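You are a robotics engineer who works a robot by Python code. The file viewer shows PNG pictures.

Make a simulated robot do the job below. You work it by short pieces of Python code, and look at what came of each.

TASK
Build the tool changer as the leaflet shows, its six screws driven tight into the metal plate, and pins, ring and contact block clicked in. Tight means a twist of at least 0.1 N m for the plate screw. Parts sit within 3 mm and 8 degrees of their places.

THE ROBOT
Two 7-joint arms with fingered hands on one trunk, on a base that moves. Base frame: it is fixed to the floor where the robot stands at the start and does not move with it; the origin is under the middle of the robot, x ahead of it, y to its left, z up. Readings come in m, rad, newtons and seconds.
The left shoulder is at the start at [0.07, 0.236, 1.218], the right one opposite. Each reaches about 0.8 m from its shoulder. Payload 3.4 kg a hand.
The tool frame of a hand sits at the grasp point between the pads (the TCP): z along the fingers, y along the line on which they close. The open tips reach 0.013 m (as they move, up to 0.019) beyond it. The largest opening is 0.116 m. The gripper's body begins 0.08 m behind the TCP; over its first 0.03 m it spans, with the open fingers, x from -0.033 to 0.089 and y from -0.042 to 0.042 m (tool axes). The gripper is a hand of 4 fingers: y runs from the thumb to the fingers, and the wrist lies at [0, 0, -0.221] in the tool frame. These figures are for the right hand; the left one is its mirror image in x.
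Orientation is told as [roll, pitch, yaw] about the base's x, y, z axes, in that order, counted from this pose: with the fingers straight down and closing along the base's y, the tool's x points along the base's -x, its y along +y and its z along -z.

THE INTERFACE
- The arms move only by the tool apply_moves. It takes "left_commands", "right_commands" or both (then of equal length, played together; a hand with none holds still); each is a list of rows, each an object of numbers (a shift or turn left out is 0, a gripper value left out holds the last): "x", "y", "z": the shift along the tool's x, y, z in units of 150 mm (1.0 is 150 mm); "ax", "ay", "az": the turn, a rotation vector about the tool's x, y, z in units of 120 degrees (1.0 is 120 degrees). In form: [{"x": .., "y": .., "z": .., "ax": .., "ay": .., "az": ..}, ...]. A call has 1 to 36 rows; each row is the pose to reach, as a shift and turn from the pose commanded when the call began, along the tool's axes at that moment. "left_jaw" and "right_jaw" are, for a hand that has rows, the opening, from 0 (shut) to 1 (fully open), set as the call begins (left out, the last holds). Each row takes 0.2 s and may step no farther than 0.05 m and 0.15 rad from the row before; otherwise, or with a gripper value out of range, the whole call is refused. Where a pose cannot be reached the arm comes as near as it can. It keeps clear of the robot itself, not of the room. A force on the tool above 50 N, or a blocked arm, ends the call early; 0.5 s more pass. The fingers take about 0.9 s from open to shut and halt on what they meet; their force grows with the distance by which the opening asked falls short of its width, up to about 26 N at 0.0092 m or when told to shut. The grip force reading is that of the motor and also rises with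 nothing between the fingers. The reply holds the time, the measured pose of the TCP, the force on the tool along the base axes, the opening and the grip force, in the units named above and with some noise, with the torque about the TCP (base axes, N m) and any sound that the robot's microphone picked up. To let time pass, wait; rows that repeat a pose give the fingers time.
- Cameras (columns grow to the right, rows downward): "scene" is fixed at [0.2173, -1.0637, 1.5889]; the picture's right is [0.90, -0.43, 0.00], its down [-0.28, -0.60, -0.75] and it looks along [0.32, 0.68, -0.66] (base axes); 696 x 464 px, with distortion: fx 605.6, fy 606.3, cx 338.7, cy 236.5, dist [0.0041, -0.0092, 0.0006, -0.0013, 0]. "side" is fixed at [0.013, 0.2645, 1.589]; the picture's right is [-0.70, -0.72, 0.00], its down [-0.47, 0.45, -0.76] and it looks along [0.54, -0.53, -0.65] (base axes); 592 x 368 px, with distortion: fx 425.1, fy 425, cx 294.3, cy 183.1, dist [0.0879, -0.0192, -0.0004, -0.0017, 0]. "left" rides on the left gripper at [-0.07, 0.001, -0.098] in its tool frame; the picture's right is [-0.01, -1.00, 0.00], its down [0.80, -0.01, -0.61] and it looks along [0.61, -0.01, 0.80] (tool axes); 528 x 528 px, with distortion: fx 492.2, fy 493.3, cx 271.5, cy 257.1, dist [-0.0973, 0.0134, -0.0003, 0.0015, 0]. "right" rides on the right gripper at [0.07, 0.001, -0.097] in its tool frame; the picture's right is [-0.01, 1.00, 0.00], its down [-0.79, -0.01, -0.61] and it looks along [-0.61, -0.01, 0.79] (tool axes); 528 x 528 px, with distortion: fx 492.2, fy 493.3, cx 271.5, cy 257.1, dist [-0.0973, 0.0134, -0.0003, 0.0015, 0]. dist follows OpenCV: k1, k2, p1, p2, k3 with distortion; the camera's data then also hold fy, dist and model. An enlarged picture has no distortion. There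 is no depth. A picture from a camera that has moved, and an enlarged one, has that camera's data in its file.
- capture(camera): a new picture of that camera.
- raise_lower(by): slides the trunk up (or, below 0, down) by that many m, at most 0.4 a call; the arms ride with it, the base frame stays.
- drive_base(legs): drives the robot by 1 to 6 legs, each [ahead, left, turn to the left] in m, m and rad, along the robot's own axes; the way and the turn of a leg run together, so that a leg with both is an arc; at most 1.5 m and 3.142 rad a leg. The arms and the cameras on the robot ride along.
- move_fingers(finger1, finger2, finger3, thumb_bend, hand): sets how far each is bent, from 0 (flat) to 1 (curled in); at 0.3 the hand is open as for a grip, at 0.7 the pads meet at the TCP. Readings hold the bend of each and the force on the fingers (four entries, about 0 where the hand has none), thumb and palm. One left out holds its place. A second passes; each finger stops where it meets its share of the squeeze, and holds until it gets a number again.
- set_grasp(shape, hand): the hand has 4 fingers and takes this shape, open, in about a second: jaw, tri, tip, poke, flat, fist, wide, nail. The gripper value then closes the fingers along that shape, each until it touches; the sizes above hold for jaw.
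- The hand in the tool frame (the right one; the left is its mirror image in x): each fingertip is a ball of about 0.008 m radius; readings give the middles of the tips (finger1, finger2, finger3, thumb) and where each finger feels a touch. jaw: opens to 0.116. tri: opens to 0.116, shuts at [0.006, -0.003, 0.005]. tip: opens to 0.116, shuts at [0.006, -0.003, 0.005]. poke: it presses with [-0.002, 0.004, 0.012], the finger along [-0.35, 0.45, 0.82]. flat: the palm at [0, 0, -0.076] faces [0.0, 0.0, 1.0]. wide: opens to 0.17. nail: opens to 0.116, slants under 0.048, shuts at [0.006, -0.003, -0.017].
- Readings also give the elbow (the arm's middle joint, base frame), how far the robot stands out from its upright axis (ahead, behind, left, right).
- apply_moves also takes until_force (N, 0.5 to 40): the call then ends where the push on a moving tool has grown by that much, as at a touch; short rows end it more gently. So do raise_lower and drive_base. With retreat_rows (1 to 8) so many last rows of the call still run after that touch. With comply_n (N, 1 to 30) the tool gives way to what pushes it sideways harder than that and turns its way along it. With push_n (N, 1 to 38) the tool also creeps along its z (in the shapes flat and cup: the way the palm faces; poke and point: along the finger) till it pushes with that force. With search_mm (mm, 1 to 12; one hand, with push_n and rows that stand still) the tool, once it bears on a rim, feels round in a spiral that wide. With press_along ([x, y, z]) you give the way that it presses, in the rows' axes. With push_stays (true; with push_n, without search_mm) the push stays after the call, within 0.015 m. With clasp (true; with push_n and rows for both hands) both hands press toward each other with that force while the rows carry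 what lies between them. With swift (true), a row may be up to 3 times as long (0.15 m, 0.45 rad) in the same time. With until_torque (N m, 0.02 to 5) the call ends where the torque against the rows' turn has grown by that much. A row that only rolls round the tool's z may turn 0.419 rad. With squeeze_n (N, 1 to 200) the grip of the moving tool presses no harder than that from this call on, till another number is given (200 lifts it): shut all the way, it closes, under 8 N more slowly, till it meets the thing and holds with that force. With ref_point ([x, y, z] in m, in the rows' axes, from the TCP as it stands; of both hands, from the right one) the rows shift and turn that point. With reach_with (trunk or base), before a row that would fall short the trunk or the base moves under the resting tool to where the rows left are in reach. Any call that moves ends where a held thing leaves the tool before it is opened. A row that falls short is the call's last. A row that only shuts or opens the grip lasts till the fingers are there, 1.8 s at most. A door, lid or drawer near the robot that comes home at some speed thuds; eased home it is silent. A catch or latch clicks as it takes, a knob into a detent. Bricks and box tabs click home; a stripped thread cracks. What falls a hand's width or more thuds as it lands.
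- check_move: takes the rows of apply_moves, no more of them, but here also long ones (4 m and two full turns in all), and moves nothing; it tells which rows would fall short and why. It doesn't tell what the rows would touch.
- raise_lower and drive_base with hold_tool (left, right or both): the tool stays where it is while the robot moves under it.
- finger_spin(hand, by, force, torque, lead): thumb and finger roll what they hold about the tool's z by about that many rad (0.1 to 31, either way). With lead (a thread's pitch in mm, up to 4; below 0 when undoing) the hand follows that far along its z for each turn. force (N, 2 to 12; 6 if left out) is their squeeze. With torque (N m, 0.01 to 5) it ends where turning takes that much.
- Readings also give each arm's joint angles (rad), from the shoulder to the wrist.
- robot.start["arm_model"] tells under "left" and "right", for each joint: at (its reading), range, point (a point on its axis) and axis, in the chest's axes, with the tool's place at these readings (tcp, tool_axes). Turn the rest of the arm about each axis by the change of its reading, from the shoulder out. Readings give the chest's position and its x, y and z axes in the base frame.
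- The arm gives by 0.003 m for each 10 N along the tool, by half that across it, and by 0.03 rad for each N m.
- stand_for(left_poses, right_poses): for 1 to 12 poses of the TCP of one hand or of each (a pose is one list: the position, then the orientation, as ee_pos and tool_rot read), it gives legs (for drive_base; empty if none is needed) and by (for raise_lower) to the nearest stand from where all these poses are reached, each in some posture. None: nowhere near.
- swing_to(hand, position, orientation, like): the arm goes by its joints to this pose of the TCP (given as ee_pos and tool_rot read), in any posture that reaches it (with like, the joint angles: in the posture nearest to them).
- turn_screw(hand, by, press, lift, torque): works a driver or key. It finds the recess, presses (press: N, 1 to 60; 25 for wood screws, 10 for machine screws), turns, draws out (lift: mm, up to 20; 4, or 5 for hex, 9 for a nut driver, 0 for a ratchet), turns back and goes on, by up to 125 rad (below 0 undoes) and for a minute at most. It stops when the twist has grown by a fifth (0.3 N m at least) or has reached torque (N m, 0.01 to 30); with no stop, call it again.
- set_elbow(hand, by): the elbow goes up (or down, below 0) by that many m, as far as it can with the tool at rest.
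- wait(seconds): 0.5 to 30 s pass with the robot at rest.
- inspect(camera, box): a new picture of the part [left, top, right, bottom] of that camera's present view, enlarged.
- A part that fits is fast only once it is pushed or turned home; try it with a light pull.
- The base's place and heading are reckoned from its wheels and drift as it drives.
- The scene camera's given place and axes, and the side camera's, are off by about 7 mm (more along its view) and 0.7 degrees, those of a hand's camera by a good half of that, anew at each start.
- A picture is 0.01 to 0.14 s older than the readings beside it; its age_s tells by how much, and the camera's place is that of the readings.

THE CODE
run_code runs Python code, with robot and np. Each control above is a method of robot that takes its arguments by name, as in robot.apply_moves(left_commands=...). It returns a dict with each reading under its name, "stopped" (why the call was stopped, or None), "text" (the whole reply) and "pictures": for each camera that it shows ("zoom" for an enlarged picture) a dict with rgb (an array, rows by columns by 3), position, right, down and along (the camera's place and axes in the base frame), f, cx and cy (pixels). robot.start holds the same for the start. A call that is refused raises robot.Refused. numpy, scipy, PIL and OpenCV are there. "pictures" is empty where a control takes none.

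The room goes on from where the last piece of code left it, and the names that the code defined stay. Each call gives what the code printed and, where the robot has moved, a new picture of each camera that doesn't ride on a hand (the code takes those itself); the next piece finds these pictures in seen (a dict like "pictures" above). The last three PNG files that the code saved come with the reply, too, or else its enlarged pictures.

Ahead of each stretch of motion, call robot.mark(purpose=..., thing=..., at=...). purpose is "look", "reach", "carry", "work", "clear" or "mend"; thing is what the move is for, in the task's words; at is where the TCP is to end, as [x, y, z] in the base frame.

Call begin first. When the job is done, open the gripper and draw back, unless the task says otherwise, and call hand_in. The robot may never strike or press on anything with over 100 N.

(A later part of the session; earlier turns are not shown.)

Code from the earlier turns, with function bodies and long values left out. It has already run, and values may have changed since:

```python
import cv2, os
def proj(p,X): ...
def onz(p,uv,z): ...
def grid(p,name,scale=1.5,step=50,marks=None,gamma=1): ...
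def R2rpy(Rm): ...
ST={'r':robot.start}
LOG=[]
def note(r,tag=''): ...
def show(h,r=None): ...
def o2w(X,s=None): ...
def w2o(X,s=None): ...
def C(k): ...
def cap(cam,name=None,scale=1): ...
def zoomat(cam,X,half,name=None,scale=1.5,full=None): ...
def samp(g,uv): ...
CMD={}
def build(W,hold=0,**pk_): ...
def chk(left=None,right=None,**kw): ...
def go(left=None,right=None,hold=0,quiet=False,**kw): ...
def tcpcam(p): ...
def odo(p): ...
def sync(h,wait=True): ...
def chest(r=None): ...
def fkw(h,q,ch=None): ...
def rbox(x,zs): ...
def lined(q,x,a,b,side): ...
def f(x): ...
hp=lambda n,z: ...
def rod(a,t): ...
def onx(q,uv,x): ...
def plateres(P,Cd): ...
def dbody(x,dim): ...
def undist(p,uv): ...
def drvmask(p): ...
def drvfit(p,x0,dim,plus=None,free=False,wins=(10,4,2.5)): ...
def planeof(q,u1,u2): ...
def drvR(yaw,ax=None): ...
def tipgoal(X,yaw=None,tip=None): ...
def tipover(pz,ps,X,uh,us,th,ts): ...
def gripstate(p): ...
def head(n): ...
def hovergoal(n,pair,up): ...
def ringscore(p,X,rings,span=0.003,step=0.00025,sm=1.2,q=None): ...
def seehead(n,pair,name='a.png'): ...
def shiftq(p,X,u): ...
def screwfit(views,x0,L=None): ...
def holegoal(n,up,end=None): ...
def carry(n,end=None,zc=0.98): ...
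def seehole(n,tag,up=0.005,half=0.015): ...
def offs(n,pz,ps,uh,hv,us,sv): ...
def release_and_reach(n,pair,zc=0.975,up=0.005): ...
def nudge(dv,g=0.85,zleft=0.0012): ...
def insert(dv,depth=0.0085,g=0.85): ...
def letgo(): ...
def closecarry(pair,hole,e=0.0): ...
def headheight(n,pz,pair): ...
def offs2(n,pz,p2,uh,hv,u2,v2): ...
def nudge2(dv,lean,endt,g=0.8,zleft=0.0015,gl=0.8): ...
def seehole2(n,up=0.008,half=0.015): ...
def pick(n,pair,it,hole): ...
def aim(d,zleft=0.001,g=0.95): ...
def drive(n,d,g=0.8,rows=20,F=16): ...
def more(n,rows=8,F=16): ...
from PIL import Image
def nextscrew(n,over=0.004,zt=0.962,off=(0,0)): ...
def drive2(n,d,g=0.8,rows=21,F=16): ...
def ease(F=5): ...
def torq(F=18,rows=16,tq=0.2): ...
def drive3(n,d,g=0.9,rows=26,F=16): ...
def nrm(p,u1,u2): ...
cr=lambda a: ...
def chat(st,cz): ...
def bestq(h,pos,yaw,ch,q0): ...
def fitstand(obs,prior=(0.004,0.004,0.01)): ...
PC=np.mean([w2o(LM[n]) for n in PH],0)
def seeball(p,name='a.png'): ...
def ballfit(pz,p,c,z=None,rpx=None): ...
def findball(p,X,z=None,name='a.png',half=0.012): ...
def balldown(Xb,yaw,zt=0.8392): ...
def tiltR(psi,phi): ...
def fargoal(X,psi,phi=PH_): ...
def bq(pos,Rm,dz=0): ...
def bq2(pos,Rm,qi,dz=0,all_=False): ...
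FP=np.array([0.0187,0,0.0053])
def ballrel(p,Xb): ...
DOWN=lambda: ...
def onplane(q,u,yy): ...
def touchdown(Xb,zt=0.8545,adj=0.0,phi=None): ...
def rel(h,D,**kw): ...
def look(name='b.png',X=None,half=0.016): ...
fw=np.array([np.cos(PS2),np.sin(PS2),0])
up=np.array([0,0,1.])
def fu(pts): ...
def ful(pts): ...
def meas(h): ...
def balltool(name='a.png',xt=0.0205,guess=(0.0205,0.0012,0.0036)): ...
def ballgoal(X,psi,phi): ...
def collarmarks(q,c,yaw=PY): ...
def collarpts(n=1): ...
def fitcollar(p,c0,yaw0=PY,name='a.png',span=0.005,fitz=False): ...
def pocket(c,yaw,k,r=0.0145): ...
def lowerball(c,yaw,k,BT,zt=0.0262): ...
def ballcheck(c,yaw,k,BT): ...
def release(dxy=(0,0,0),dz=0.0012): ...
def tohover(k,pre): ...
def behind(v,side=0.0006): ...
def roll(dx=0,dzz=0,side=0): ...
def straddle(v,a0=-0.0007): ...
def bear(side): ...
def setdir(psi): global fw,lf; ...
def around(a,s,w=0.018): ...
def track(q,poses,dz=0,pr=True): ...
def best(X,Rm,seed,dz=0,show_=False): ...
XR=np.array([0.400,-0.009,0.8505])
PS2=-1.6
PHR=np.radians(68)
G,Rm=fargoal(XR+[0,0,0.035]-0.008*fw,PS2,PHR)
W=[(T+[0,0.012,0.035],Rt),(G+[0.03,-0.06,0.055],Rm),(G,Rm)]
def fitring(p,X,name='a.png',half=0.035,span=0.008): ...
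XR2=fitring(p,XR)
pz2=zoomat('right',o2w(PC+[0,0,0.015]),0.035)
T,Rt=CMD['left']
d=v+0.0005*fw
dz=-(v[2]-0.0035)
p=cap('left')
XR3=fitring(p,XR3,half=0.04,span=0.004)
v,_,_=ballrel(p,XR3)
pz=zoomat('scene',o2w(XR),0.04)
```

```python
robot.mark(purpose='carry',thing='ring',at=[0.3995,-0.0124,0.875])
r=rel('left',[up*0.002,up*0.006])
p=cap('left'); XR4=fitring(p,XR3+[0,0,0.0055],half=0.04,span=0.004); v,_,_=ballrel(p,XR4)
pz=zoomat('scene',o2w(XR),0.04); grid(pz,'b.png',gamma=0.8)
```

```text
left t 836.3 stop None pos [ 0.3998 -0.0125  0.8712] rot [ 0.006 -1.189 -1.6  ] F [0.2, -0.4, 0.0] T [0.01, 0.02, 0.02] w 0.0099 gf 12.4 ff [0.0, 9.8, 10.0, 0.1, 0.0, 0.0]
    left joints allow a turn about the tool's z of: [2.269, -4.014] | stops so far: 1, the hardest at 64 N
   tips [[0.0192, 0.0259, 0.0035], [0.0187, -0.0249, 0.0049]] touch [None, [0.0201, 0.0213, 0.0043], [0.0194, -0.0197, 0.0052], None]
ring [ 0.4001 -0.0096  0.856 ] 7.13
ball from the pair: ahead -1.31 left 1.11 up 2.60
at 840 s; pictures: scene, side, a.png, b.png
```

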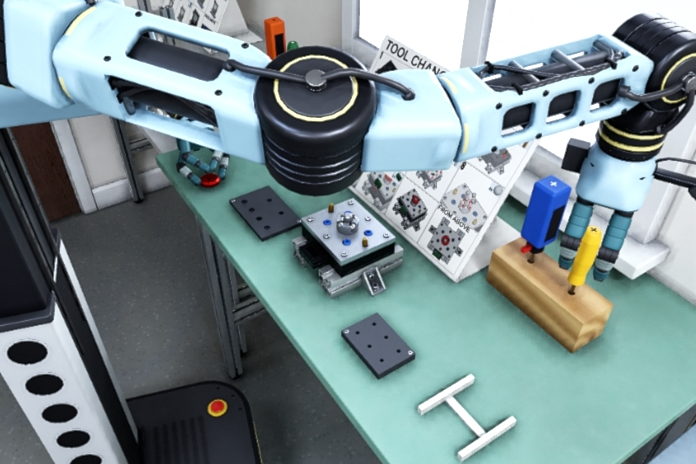

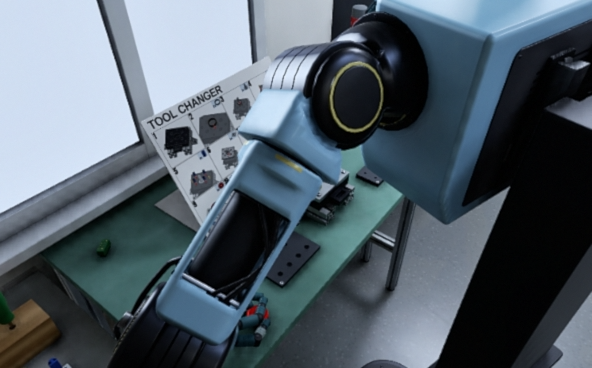

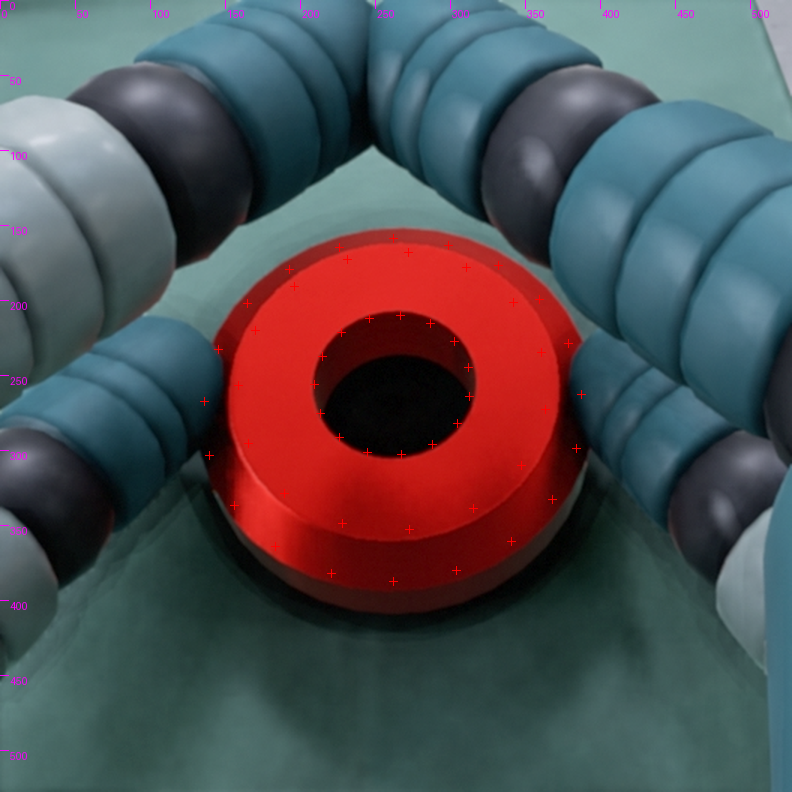

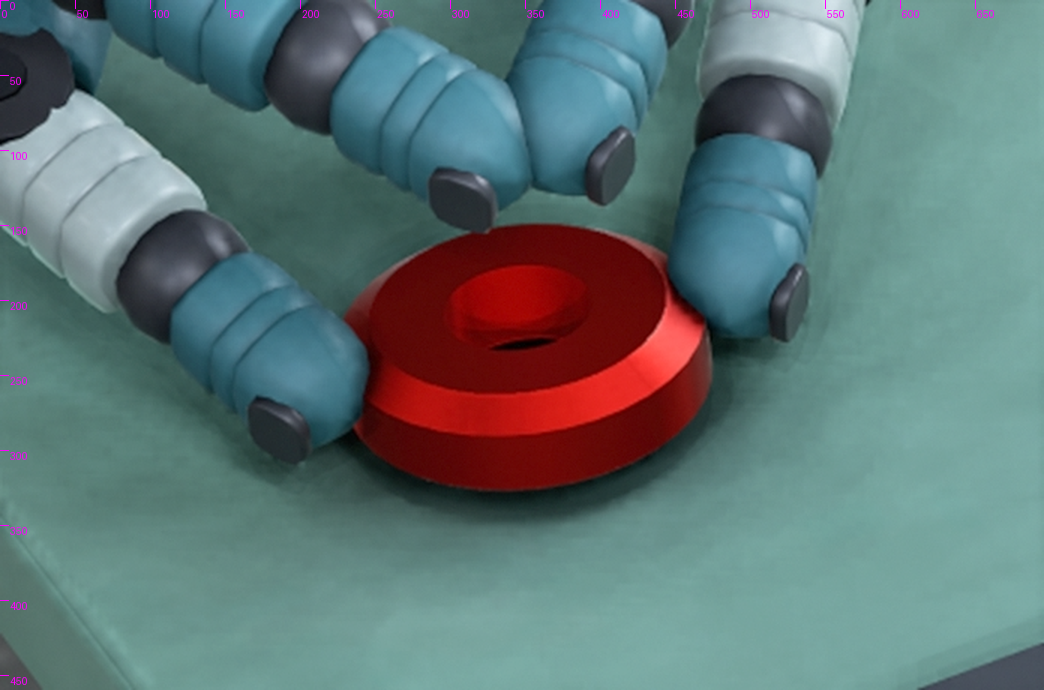

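```python
T,Rt=tcpcam(p); CMD['left']=(T,Rt)
o=np.array(p['position']); P=T+Rt@FP; Xt=o+(XR4-o)*((P[2]+0.0034)-o[2])/(XR4[2]-o[2]); RT=Rt.T@(Xt-T); print('ring top in tool',RT*1e3)
cC=np.array([0.557,-0.3425,0.917]); G=cC+[0,0.001,0.050]-Rt@RT
W=[(T+[0.005,-0.01,0.06],None),(np.r_[T[:2]*0.5+G[:2]*0.5,0.995],None),(G+[-0.005,0.012,0.012],None),(G,None)]
chk(left=W,v=0.035)
robot.mark(purpose='carry',thing='ring',at=[float(v) for v in G])
r=go(left=W,v=0.035)
p=cap('left'); T,Rt=tcpcam(p); CMD['left']=(T,Rt)
Image.fromarray(p['rgb']).resize((792,792)).save('c.png')
pz=zoomat('left',o2w(cC+[0,0,0.035]),0.04,full=p); grid(pz,'a.png',gamma=0.8,marks=collarmarks(odo(pz),cC))
pz2=zoomat('scene',o2w(PC+[0,0,0.03]),0.04); grid(pz2,'b.png',gamma=0.9)
```

```text
ring top in tool [16.1934  1.1117  2.4287]
15 rows: every row is in reach
left fingertips at the last pose, as now bent (base frame): [[0.563, -0.356, 0.999], [0.583, -0.342, 0.964], [0.532, -0.341, 0.964], [0.553, -0.356, 0.999]]
left t 846.0 stop None pos [ 0.5595 -0.3446  0.983 ] rot [ 0.006 -1.187 -1.602] F [-0.2, -0.5, 0.1] T [0.01, 0.02, 0.0] w 0.0 gf 12.0 ff [0.0, 0.1, 0.0, 0.2, 0.0, 0.0]
    left joints allow a turn about the tool's z of: [3.142, -3.491] | stops so far: 1, the hardest at 64 N
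    err mm [3.7 0.7 0.1] mrad [ 0.4 -1.  -0.2] q [0.363, 0.478, -0.949, 1.463, 1.834, -0.66, 0.106] elb [0.3708, 0.0812, 1.1596] chest z 1.3901
at 846 s; pictures: scene, side, c.png, a.png, b.png
```

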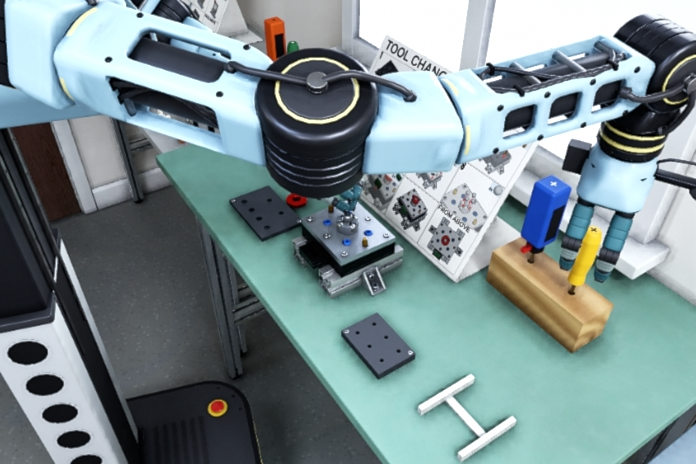

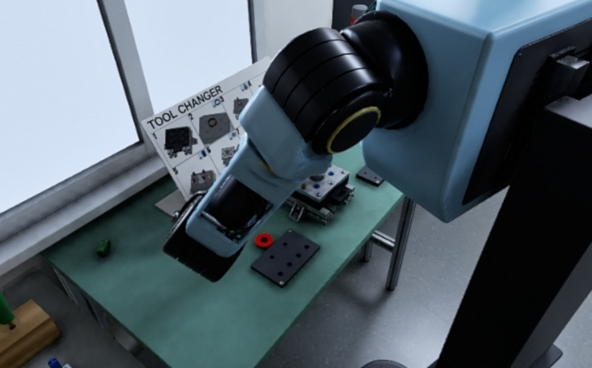

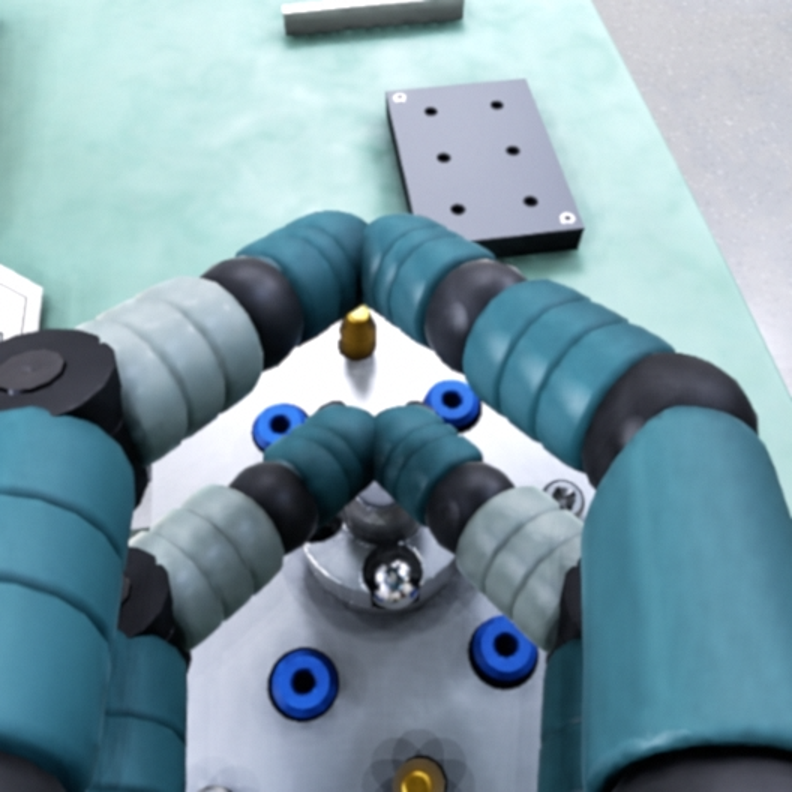

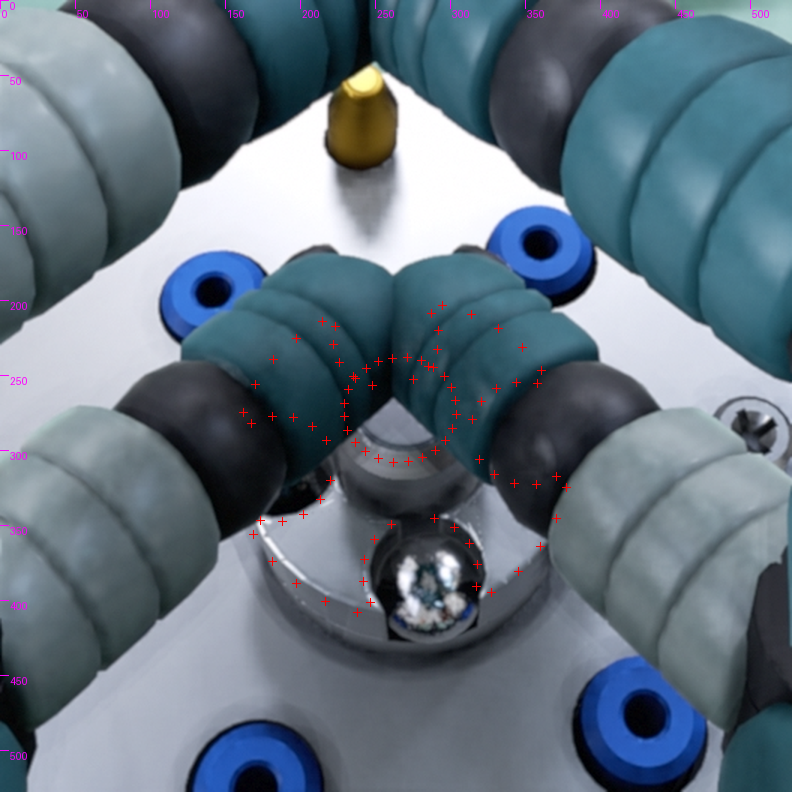

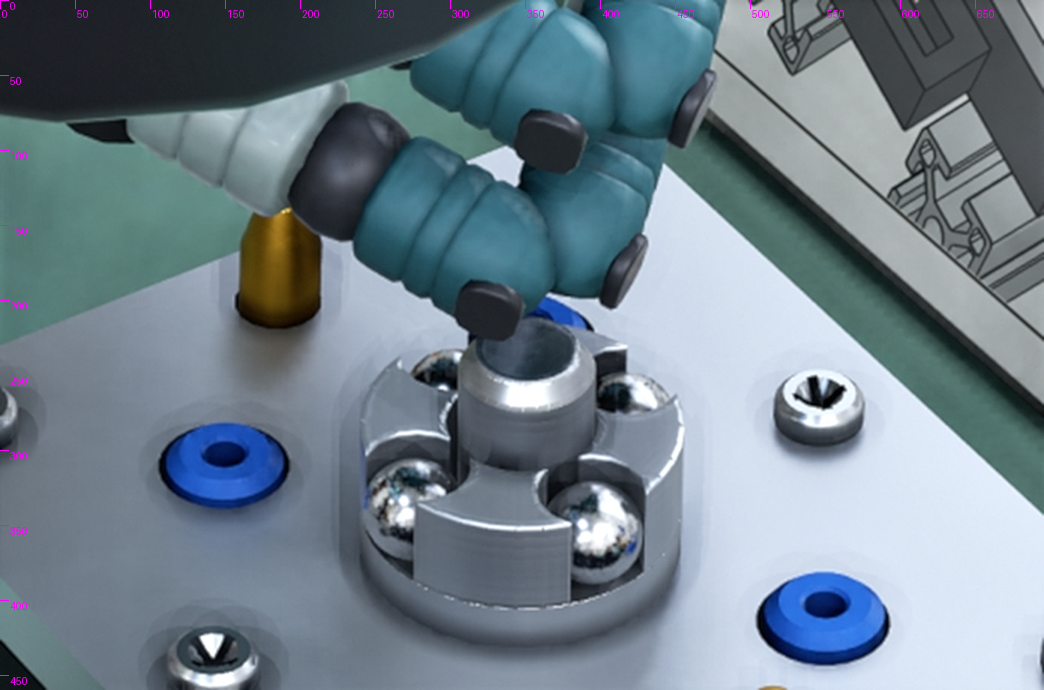

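```python
ps=cap('side'); X0=w2o(onz(C(ps),np.array([264,239.]),0.8505)); print(X0)
pz=zoomat('side',o2w(X0),0.035,full=ps); grid(pz,'a.png',gamma=0.7)
pz=zoomat('scene',o2w(X0),0.035); grid(pz,'b.png',gamma=0.8)
print(LOG[-1][1]['text'][-330:])
```

```text
[ 0.5411 -0.1477  0.8505]
ol's z of: [3.142, -3.491]
trunk travel left (down, up): [-0.897, 0.043]
robot x, y, heading: [0.1428, -0.2258, -0.169]
stands out: [0.672, 0.263, 0.418, 0.485]
chest position: [0.1481, -0.2291, 1.3901]
chest axes: [[0.9869, -0.1615, -0.0029], [0.1615, 0.9869, 0.0009], [0.0027, -0.0013, 1.0]]
stops so far: 1, the hardest at 64 N
at 846 s; pictures: a.png, b.png
```

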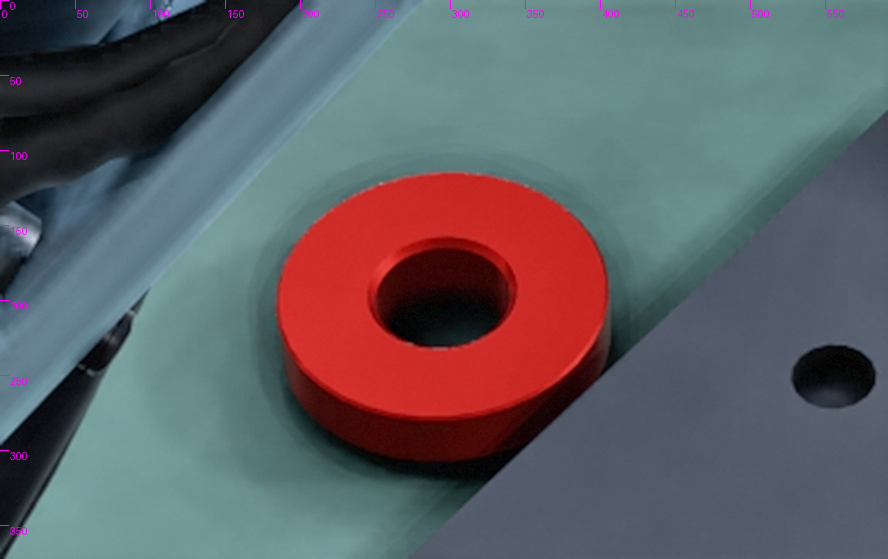

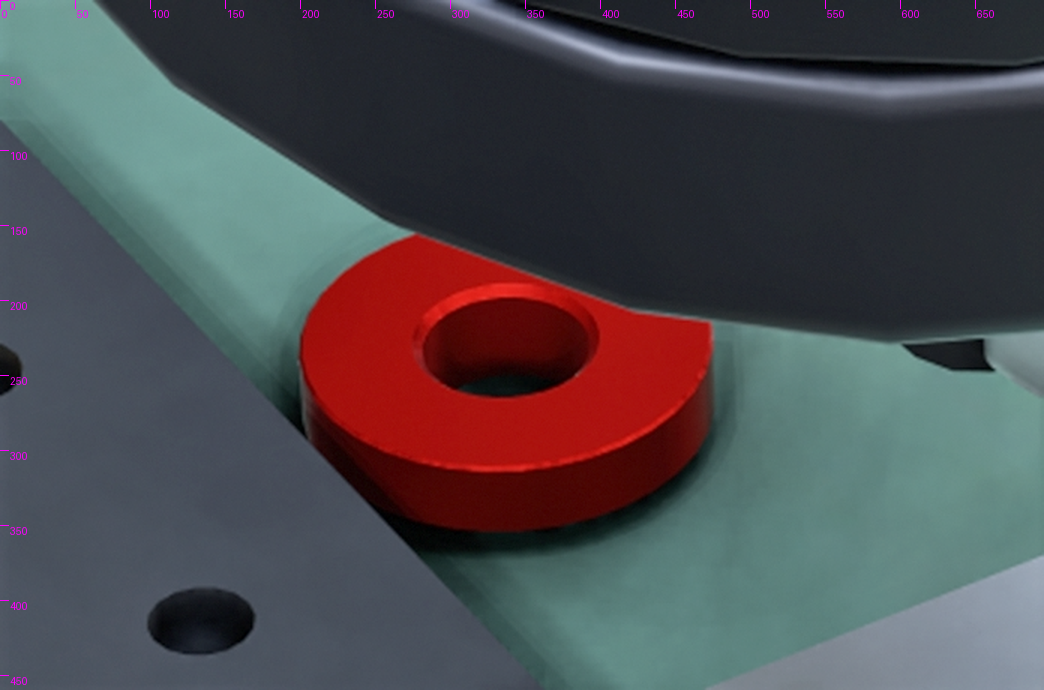

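```python
q0=np.array(ST['r']['left_joint angles']); T,Rt=meas('left'); ch=chest(); print(q0)
XI=np.array([0.5411,-0.1477,0.8505])
for psi in(-2.55,-2.8,-3.0):
    for ph in(-25,-35):
        G,Rm=fargoal(XI-[0,0,0.003],psi,np.radians(ph)); print(psi,ph,np.round(G,3),best(G,Rm,[0.6,0.8,-1.5,1.8,0.7,-1.4,0.3]))
for X in([0.48,-0.02,0.8605],[0.52,0.0,0.8605],[0.44,-0.02,0.8605]):
  for psi in(-1.6,-1.9):
    G,Rm=fargoal(np.array(X),psi,np.radians(82)); print(X,psi,best(G,Rm,[-0.2,0.9,-0.7,1.1,2.4,-1.2,-1.0]))
    G,Rm=fargoal(np.array(X)+[0,0.014,-0.014],psi,np.radians(75)); print('      re-pick',best(G,Rm,[-0.2,0.9,-0.7,1.1,2.4,-1.2,-1.0]))
print([ (l['t'],l['left_shape'],l['left_bend'],l['left_fingertips'][0]) for t,l in LOG if l['left_bend'][0]<0.29 or l['left_bend'][0]>0.75][:10])
print([ (l['t'],l['right_shape'],l['right_bend'],l['right_fingertips']) for t,l in LOG if min(l['right_bend'])<0.27 or max(l['right_bend'])>0.78][:6])
```

```text
[ 0.363  0.478 -0.949  1.463  1.834 -0.66   0.106]
-2.55 -25 [ 0.525 -0.158  0.844] (array([ 0.75,  0.43, -1.79,  1.59,  0.38, -1.4 ,  0.74]), array([0.44, 0.05, 1.2 ]), 0.61, 6)
-2.55 -35 [ 0.526 -0.158  0.841] (array([-0.02,  0.18, -0.89,  1.5 , -0.51, -1.43,  0.18]), array([0.27, 0.02, 1.12]), 0.58, 6)
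-2.8 -25 [ 0.523 -0.154  0.844] (array([ 0.51,  0.54, -1.53,  1.67,  0.14, -1.35,  0.37]), array([0.39, 0.09, 1.17]), 0.65, 6)
-2.8 -35 [ 0.524 -0.154  0.841] (array([ 0.32,  0.46, -1.41,  1.61, -0.19, -1.41,  0.35]), array([0.35, 0.08, 1.15]), 0.6, 6)
-3.0 -25 [ 0.522 -0.15   0.844] (array([ 0.61,  0.61, -1.67,  1.73,  0.15, -1.24,  0.3 ]), array([0.41, 0.1 , 1.19]), 0.76, 6)
-3.0 -35 [ 0.523 -0.15   0.841] (array([ 0.4 ,  0.57, -1.54,  1.69, -0.18, -1.29,  0.3 ]), array([0.37, 0.1 , 1.16]), 0.71, 6)
[0.48, -0.02, 0.8605] -1.6 (array([ 0.15,  0.63, -0.69,  0.53,  2.48, -1.63, -0.99]), array([0.33, 0.13, 1.16]), 0.38, 6)
      re-pick (array([ 0.07,  0.68, -0.57,  0.68,  2.35, -1.51, -0.92]), array([0.32, 0.15, 1.17]), 0.5, 6)
no ik 0.019594766537719435
[0.48, -0.02, 0.8605] -1.9 None
no ik 0.00976199966103348
      re-pick None
no ik 0.01982029745197171
[0.52, 0.0, 0.8605] -1.6 None
no ik 0.011087415031406403
      re-pick None
no ik 0.05023392913732197
[0.52, 0.0, 0.8605] -1.9 None
no ik 0.040724743808248476
      re-pick None
[0.44, -0.02, 0.8605] -1.6 (array([-0.07,  0.67, -0.49,  0.77,  2.39, -1.57, -0.96]), array([0.29, 0.15, 1.17]), 0.44, 6)
      re-pick (array([-0.14,  0.71, -0.44,  0.87,  2.31, -1.46, -0.92]), array([0.28, 0.16, 1.17]), 0.55, 5)
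[0.44, -0.02, 0.8605] -1.9 (array([ 0.37,  0.58, -1.19,  0.34,  2.59, -1.79, -1.14]), array([0.37, 0.11, 1.17]), 0.22, 6)
      re-pick (array([ 0.27,  0.71, -1.05,  0.58,  2.47, -1.61, -1.07]), array([0.35, 0.14, 1.18]), 0.39, 5)
[(675.3, 'nail', [0.76, 0.76, 0.76, 0.53], [-0.0191, 0.0068, -0.019]), (675.9, 'nail', [0.76, 0.76, 0.76, 0.54], [-0.0191, 0.0068, -0.019])]
[(206.0, 'tip', [0.72, 0.72, 0.69, 0.82], [[0.0194, 0.0059, 0.0026], [-0.0191, 0.0054, 0.0014], [-0.0186, -0.0111, 0.0033], [0.021, -0.0043, 0.0002]])]
at 846 s; pictures: none, as the robot has not moved
```

```python
PSN=-2.95; PHN=np.radians(-32)
GHn,RN=fargoal(XI+[0,0,0.055],PSN,PHN); print(GHn)
def preview(qa,qb,n=11):
    for s in np.linspace(0,1,n):
        q=qa+(qb-qa)*s; P_,R_,J=fkw('left',q); low=min((P_+R_@np.array([x,y,0.014]))[2] for x in(-0.027,0.027) for y in(-0.045,0.045))
        print(round(s,1),np.round(P_,3),np.round(R2rpy(R_),2),'low %.3f'%low,'wrist',np.round(J[5],2),'elbow',np.round(J[3],2),'cam',np.round(P_+R_@[-0.09,0,-0.1],2))
b=best(GHn,RN,[0.5,0.7,-1.5,1.85,0.0,-1.35,0.3]); print(b); preview(q0,b[0])
W=[(T+[-0.005,0.05,0.02],tiltR(-1.8,np.radians(55))),(GHn+[0,-0.02,0.07],tiltR(-2.7,np.radians(-12))),(GHn,RN)]
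PS=build({'left':W},v=0.04,w=0.14)['left']; print(len(PS)); q=q0
for i in range(0,len(PS),2): q=track(q,PS[i:i+2])
chk(left=W,v=0.04,w=0.14)
```

```text
[ 0.5228 -0.1513  0.9001]
(array([ 0.05,  0.53, -1.04,  1.92, -0.25, -1.41, -0.08]), array([0.3 , 0.11, 1.14]), 0.59, 6)
0.0 [ 0.557 -0.345  0.983] [ 0.01 -1.19 -1.61] low 0.953 wrist [ 0.56 -0.14  1.07] elbow [0.37 0.08 1.16] cam [ 0.56 -0.29  1.1 ]
0.1 [ 0.524 -0.337  0.958] [ 0.25 -1.05 -1.98] low 0.922 wrist [ 0.55 -0.14  1.06] elbow [0.37 0.08 1.16] cam [ 0.52 -0.29  1.08]
0.2 [ 0.497 -0.323  0.932] [ 0.35 -0.88 -2.21] low 0.893 wrist [ 0.53 -0.15  1.06] elbow [0.36 0.09 1.15] cam [ 0.48 -0.29  1.06]
0.3 [ 0.478 -0.305  0.908] [ 0.38 -0.7  -2.36] low 0.868 wrist [ 0.52 -0.15  1.06] elbow [0.35 0.09 1.15] cam [ 0.45 -0.28  1.04]
0.4 [ 0.467 -0.284  0.887] [ 0.37 -0.52 -2.48] low 0.848 wrist [ 0.5  -0.16  1.07] elbow [0.34 0.09 1.15] cam [ 0.42 -0.27  1.01]
0.5 [ 0.464 -0.261  0.871] [ 0.34 -0.34 -2.58] low 0.835 wrist [ 0.48 -0.16  1.07] elbow [0.34 0.09 1.15] cam [ 0.4  -0.26  0.99]
0.6 [ 0.468 -0.237  0.861] [ 0.29 -0.16 -2.67] low 0.831 wrist [ 0.47 -0.16  1.07] elbow [0.33 0.1  1.15] cam [ 0.39 -0.24  0.97]
0.7 [ 0.477 -0.213  0.858] [ 0.24  0.02 -2.75] low 0.834 wrist [ 0.45 -0.17  1.07] elbow [0.32 0.1  1.14] cam [ 0.38 -0.23  0.95]
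0.8 [ 0.49  -0.191  0.864] [ 0.17  0.2  -2.82] low 0.837 wrist [ 0.44 -0.17  1.08] elbow [0.31 0.1  1.14] cam [ 0.38 -0.21  0.94]
0.9 [ 0.506 -0.171  0.877] [ 0.09  0.38 -2.88] low 0.851 wrist [ 0.42 -0.17  1.08] elbow [0.31 0.1  1.14] cam [ 0.39 -0.19  0.94]
1.0 [ 0.521 -0.153  0.899] [ 0.01  0.55 -2.95] low 0.873 wrist [ 0.41 -0.17  1.09] elbow [0.3  0.11 1.14] cam [ 0.39 -0.18  0.94]
18
    [ 0.556 -0.322  0.992] [ 0.46  0.57 -1.01  1.54  1.76 -0.75  0.24] margin 0.97 j2 worst 0.91 0.0
    [ 0.55  -0.281  0.997] [ 0.59  0.67 -1.09  1.63  1.64 -0.92  0.34] margin 0.88 j4 worst 0.88 0.0
    [ 0.546 -0.262  0.994] [ 0.7   0.69 -1.18  1.71  1.46 -1.02  0.41] margin 0.80 j4 worst 0.80 0.0
    [ 0.54  -0.239  0.988] [ 0.78  0.71 -1.27  1.8   1.28 -1.14  0.44] margin 0.72 j4 worst 0.72 0.0
    [ 0.534 -0.216  0.982] [ 0.84  0.7  -1.36  1.88  1.1  -1.26  0.46] margin 0.63 j4 worst 0.63 0.0
    [ 0.529 -0.195  0.975] [ 0.89  0.68 -1.47  1.95  0.91 -1.39  0.47] margin 0.57 j4 worst 0.57 0.0
    [ 0.525 -0.179  0.965] [ 0.92  0.62 -1.6   1.98  0.72 -1.52  0.47] margin 0.49 j6 worst 0.49 0.0
    [ 0.523 -0.158  0.924] [ 0.87  0.63 -1.79  1.98  0.36 -1.47  0.49] margin 0.53 j4 worst 0.51 0.0
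    [ 0.523 -0.151  0.9  ] [ 0.83  0.6  -1.89  1.92  0.16 -1.44  0.52] margin 0.56 j6 worst 0.56 0.0
18 rows: every row is in reach
left fingertips at the last pose, as now bent (base frame): [[0.511, -0.158, 0.887], [0.542, -0.151, 0.908], [0.54, -0.141, 0.908], [0.508, -0.148, 0.888]]
at 846 s; pictures: scene, side
```

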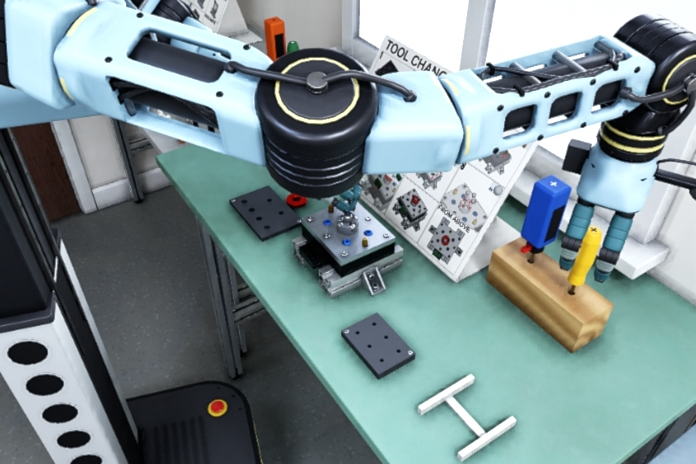

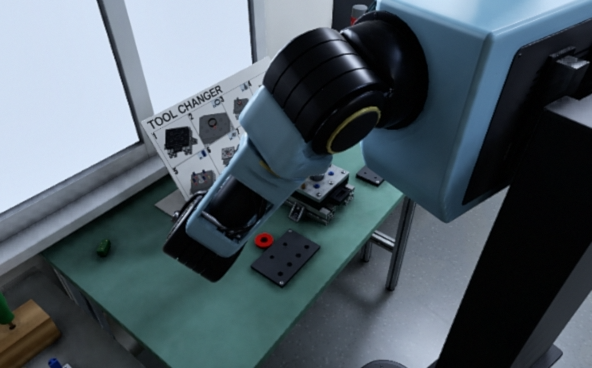

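```python
CMD['left']=tcpcam(cap('left')); T,Rt=CMD['left']
Gm,Rm=fargoal(XI+[0,0,0.085],-2.9,np.radians(-15))
W=[(T+[-0.005,0.05,0.02],tiltR(-1.8,np.radians(55))),(Gm+[0,-0.02,0.035],tiltR(-2.7,np.radians(-5))),(Gm,Rm)]
robot.mark(purpose='mend',thing='ring',at=[float(v) for v in Gm])
r=go(left=W,v=0.04,w=0.14,left_jaw=0.056/0.116,squeeze_n=4)
r=note(robot.move_fingers(finger1=0.0,thumb_bend=0.0,hand='left')); show('left'); print(r['left_fingertips'],r['left_bend'])
p=cap('left'); Image.fromarray(p['rgb']).resize((792,792)).save('a.png')
pz=zoomat('scene',o2w(XI+[0,0,0.06]),0.11); grid(pz,'b.png',gamma=0.8)
```

```text
left t 849.7 stop None pos [ 0.522  -0.1507  0.9386] rot [-0.001  0.264 -2.901] F [0.9, -0.3, -0.3] T [0.02, -0.06, -0.02] w 0.0554 gf 0.1 ff [0.0, 0.0, 0.0, 0.0, 0.0, 0.1]
    left joints allow a turn about the tool's z of: [3.84, -3.84] | stops so far: 1, the hardest at 64 N
    err mm [-0.2  1.6  2.8] mrad [ 1.5 -1.9 -0.7] q [0.857, 0.735, -1.655, 2.023, 0.567, -1.398, 0.291] elb [0.4414, 0.1267, 1.2434] chest z 1.3904
left t 851.1 stop None pos [ 0.522  -0.1503  0.9386] rot [-0.002  0.264 -2.902] F [-0.2, 1.0, -0.2] T [0.03, 0.03, 0.02] w 0.0901 gf 0.2 ff [0.0, 0.1, 0.1, 0.0, 0.0, 0.0]
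    stops so far: 1, the hardest at 64 N
[[-0.0193, 0.0478, 0.0054], [0.0194, 0.0367, 0.0052], [0.0191, -0.0363, 0.0053], [-0.0191, -0.0573, 0.0034]] [0.43, 0.51, 0.51, 0.39]
at 851 s; pictures: scene, side, a.png, b.png
```

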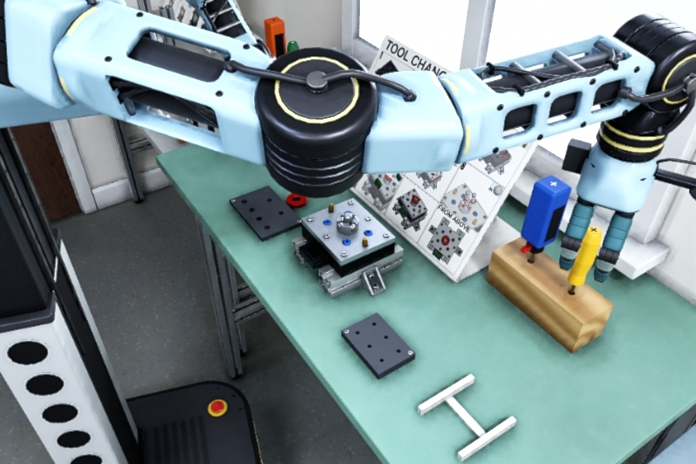

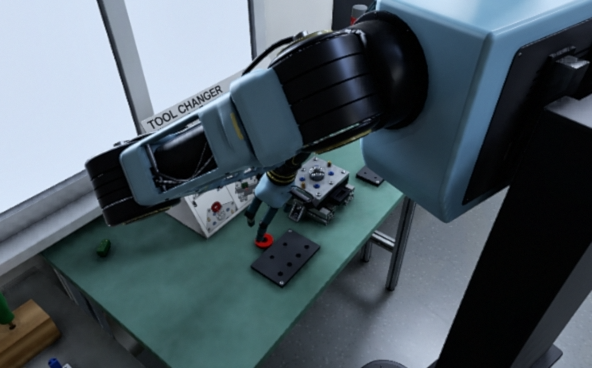

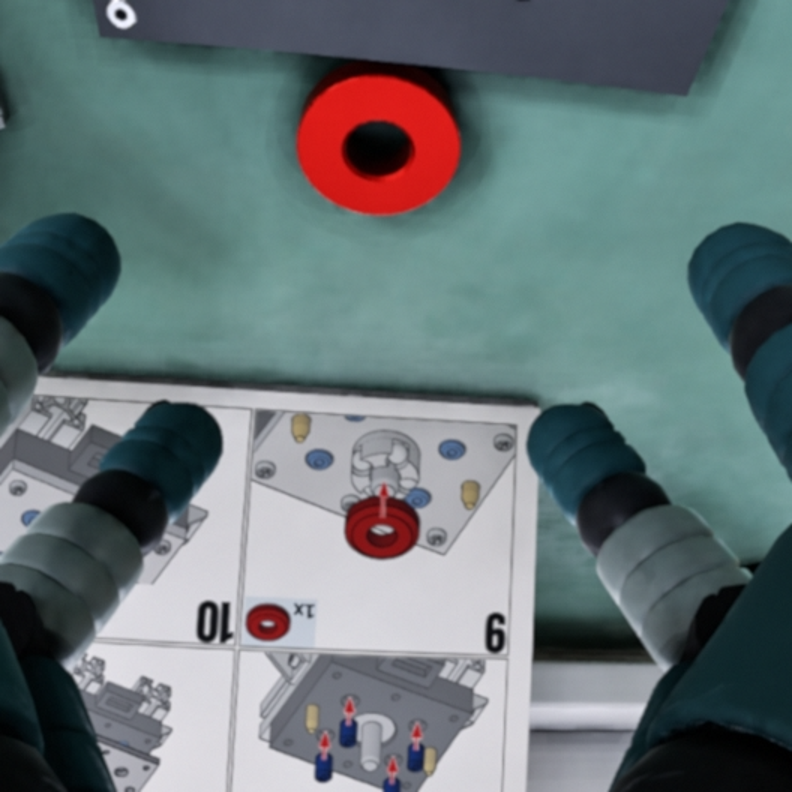

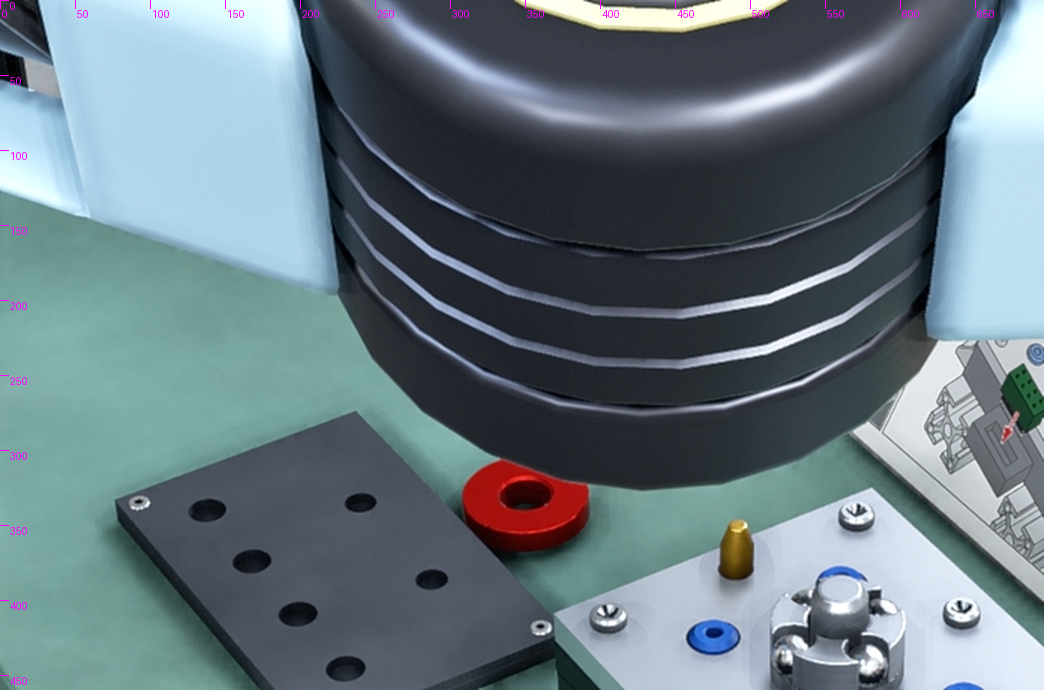

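```python
z=robot.inspect(camera='left',box=[150,260,360,440])['pictures']['zoom']; Image.fromarray(z['rgb'][::-1,::-1]).resize((1000,857)).save('a.png')
def fitring2(p,X,name='a.png',half=0.035,span=0.008,r1=0.0094,r2=0.0208):
    pz=zoomat(p['cam'],o2w(X),half,full=p); q=odo(pz); im=pz['rgb'].astype(np.float32)
    g=cv2.GaussianBlur(im[...,0],(0,0),1.2); gx=cv2.Sobel(g,cv2.CV_32F,1,0); gy=cv2.Sobel(g,cv2.CV_32F,0,1)
    a=np.arange(0,2*np.pi,np.pi/30); D=np.c_[np.cos(a),np.sin(a),0*a]; N=np.r_[D,D]
    def sc(x,r1,r2):
        Y=X+x+np.r_[D*r1,D*r2]; A=proj(q,Y); E=proj(q,Y+N*3e-4)-A; E/=np.linalg.norm(E,axis=1)[:,None]; return np.sqrt(np.abs(samp(gx,A)*E[:,0]+samp(gy,A)*E[:,1])).mean()
    b=np.array(max((sc(np.array([i,j,0]),r1,r2),(i,j,0)) for i in np.arange(-span,span+1e-9,0.0005) for j in np.arange(-span,span+1e-9,0.0005))[1])
    from scipy.optimize import minimize
    o=minimize(lambda u:-sc(b+[u[0]*3e-4,u[1]*3e-4,0],r1+u[2]*3e-4,r2+u[3]*3e-4),np.zeros(4),method='Nelder-Mead',options=dict(initial_simplex=np.r_[np.zeros((1,4)),np.eye(4)],xatol=0.03,fatol=1e-3)); u=o.x*3e-4
    b=b+[u[0],u[1],0]; r1+=u[2]; r2+=u[3]
    im2=dict(pz); im2['rgb']=pz['rgb'][...,[1,2,0]].copy(); grid(im2,name,gamma=0.8,marks=proj(q,X+b+np.r_[D[::4]*r1,D[::3]*r2])); print('ring',np.round(X+b,4),'r',round(r1*1e3,2),round(r2*1e3,2),round(-o.fun,2)); return X+b
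XI2=fitring2(p,XI,'b.png',half=0.032)
print(ST['r']['text'][-500:])
```

```text
ring [ 0.5385 -0.1473  0.8505] r 9.43 20.65 13.2
 0.0036], [-0.019, 0.0315, 0.0037], [-0.019, -0.0312, 0.0054], [0.0194, -0.032, 0.0048]]
right_joint angles: [1.3, 0.716, -1.059, 0.838, 1.208, -1.644, 2.426]
right_elbow: [0.3636, -0.6672, 1.3468]
trunk travel left (down, up): [-0.897, 0.043]
robot x, y, heading: [0.1428, -0.2258, -0.169]
stands out: [0.672, 0.263, 0.46, 0.484]
chest position: [0.1481, -0.2287, 1.3904]
chest axes: [[0.9869, -0.1614, -0.0029], [0.1614, 0.9869, 0.0006], [0.0027, -0.0011, 1.0]]
stops so far: 1, the hardest at 64 N
at 851 s; pictures: a.png, b.png
```

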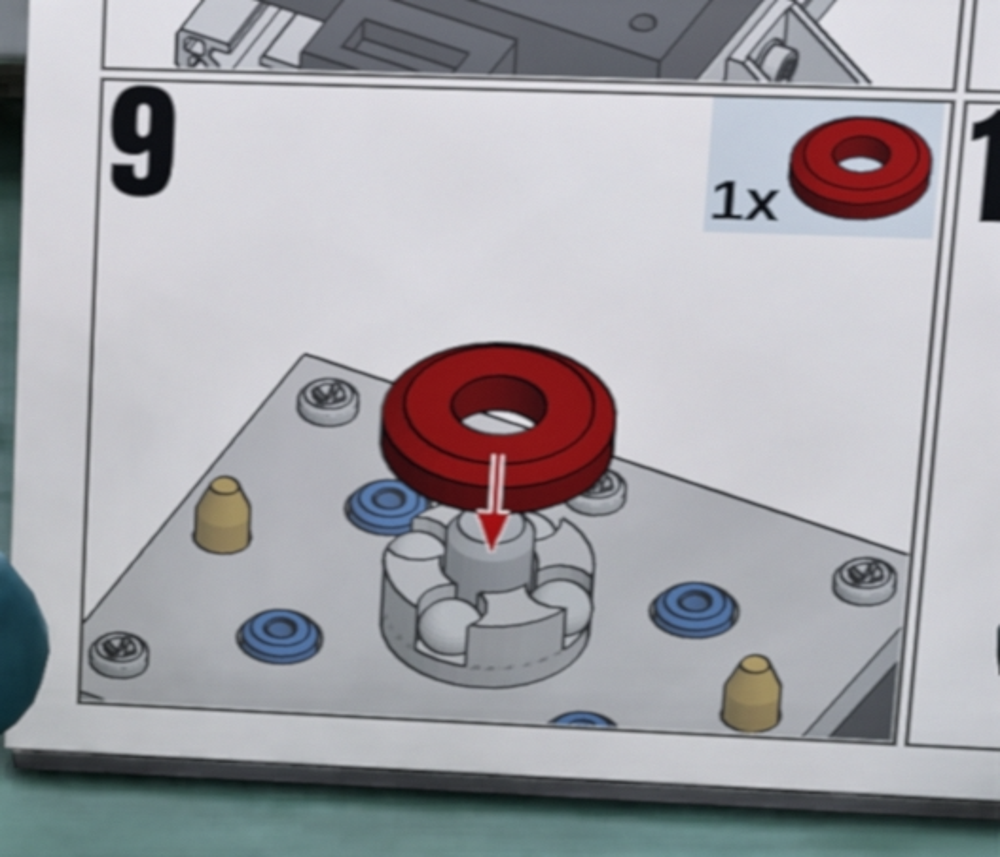

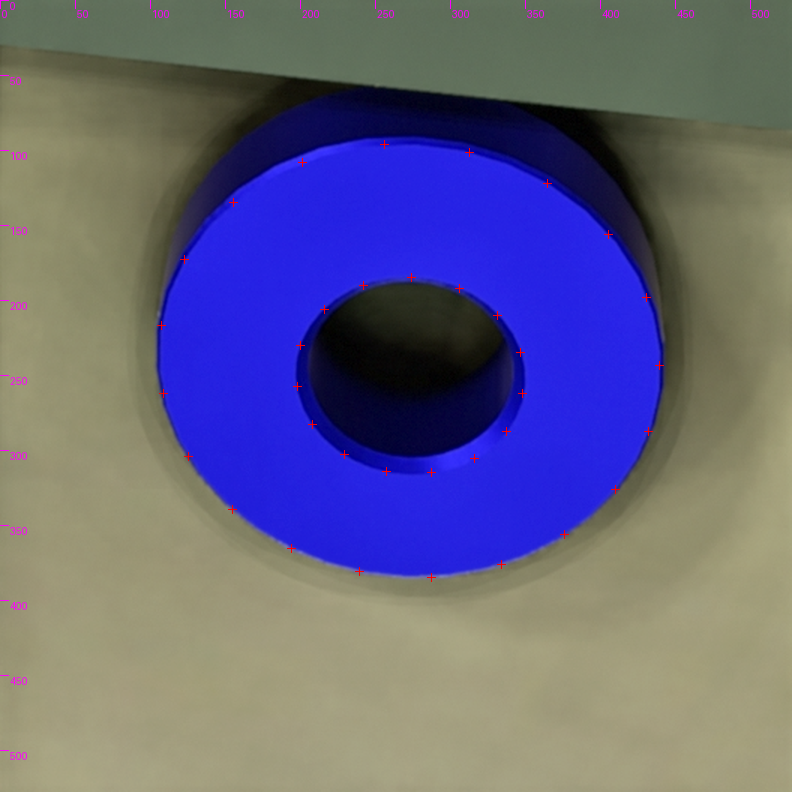

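```python
CMD['left']=tcpcam(p)
PSN=-2.98
GHn,RN=fargoal(XI2+[0,0,0.05],PSN,PHN)
robot.mark(purpose='mend',thing='ring',at=[float(v) for v in GHn])
r=go(left=[(GHn,RN)],v=0.03,w=0.12,squeeze_n=200); print(r['left_fingertips'],r['left_bend'])
r=note(robot.move_fingers(finger1=0.0,thumb_bend=0.0,hand='left')); show('left'); print(r['left_fingertips'],r['left_bend'])
p=cap('left'); Image.fromarray(p['rgb']).resize((792,792)).save('a.png')
pz=zoomat('side',o2w(XI+[0,0,0.05]),0.12); grid(pz,'b.png',gamma=0.7)
```

```text
left t 852.8 stop None pos [ 0.5209 -0.1503  0.8949] rot [-0.001  0.559 -2.979] F [0.2, 0.0, 0.0] T [0.0, -0.01, 0.01] w 0.1638 gf 0.3 ff [0.1, 0.1, 0.1, 0.1, 0.1, 0.0]
    left joints allow a turn about the tool's z of: [4.014, -3.84] | stops so far: 1, the hardest at 64 N
    err mm [ 0.8  0.  -0.2] mrad [ 0.9 -0.4  1.5] q [0.763, 0.635, -1.836, 1.922, 0.101, -1.424, 0.463] elb [0.429, 0.1073, 1.213] chest z 1.3899
[[-0.019, 0.0867, -0.0073], [0.0194, 0.0367, 0.0052], [0.0191, -0.0363, 0.0053], [-0.0191, -0.0925, -0.0115]] [0.07, 0.51, 0.51, 0.0]
left t 853.7 stop None pos [ 0.5208 -0.1504  0.8949] rot [-0.001  0.559 -2.979] F [0.2, -0.2, -0.5] T [0.02, 0.02, 0.02] w 0.1692 gf 0.1 ff [0.0, 0.1, 0.0, 0.0, 0.1, 0.0]
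    stops so far: 1, the hardest at 64 N
[[-0.0184, 0.092, -0.0107], [0.0194, 0.0367, 0.0052], [0.0191, -0.0363, 0.0053], [-0.0191, -0.0925, -0.0115]] [0.0, 0.51, 0.51, 0.0]
at 854 s; pictures: scene, side, a.png, b.png
```

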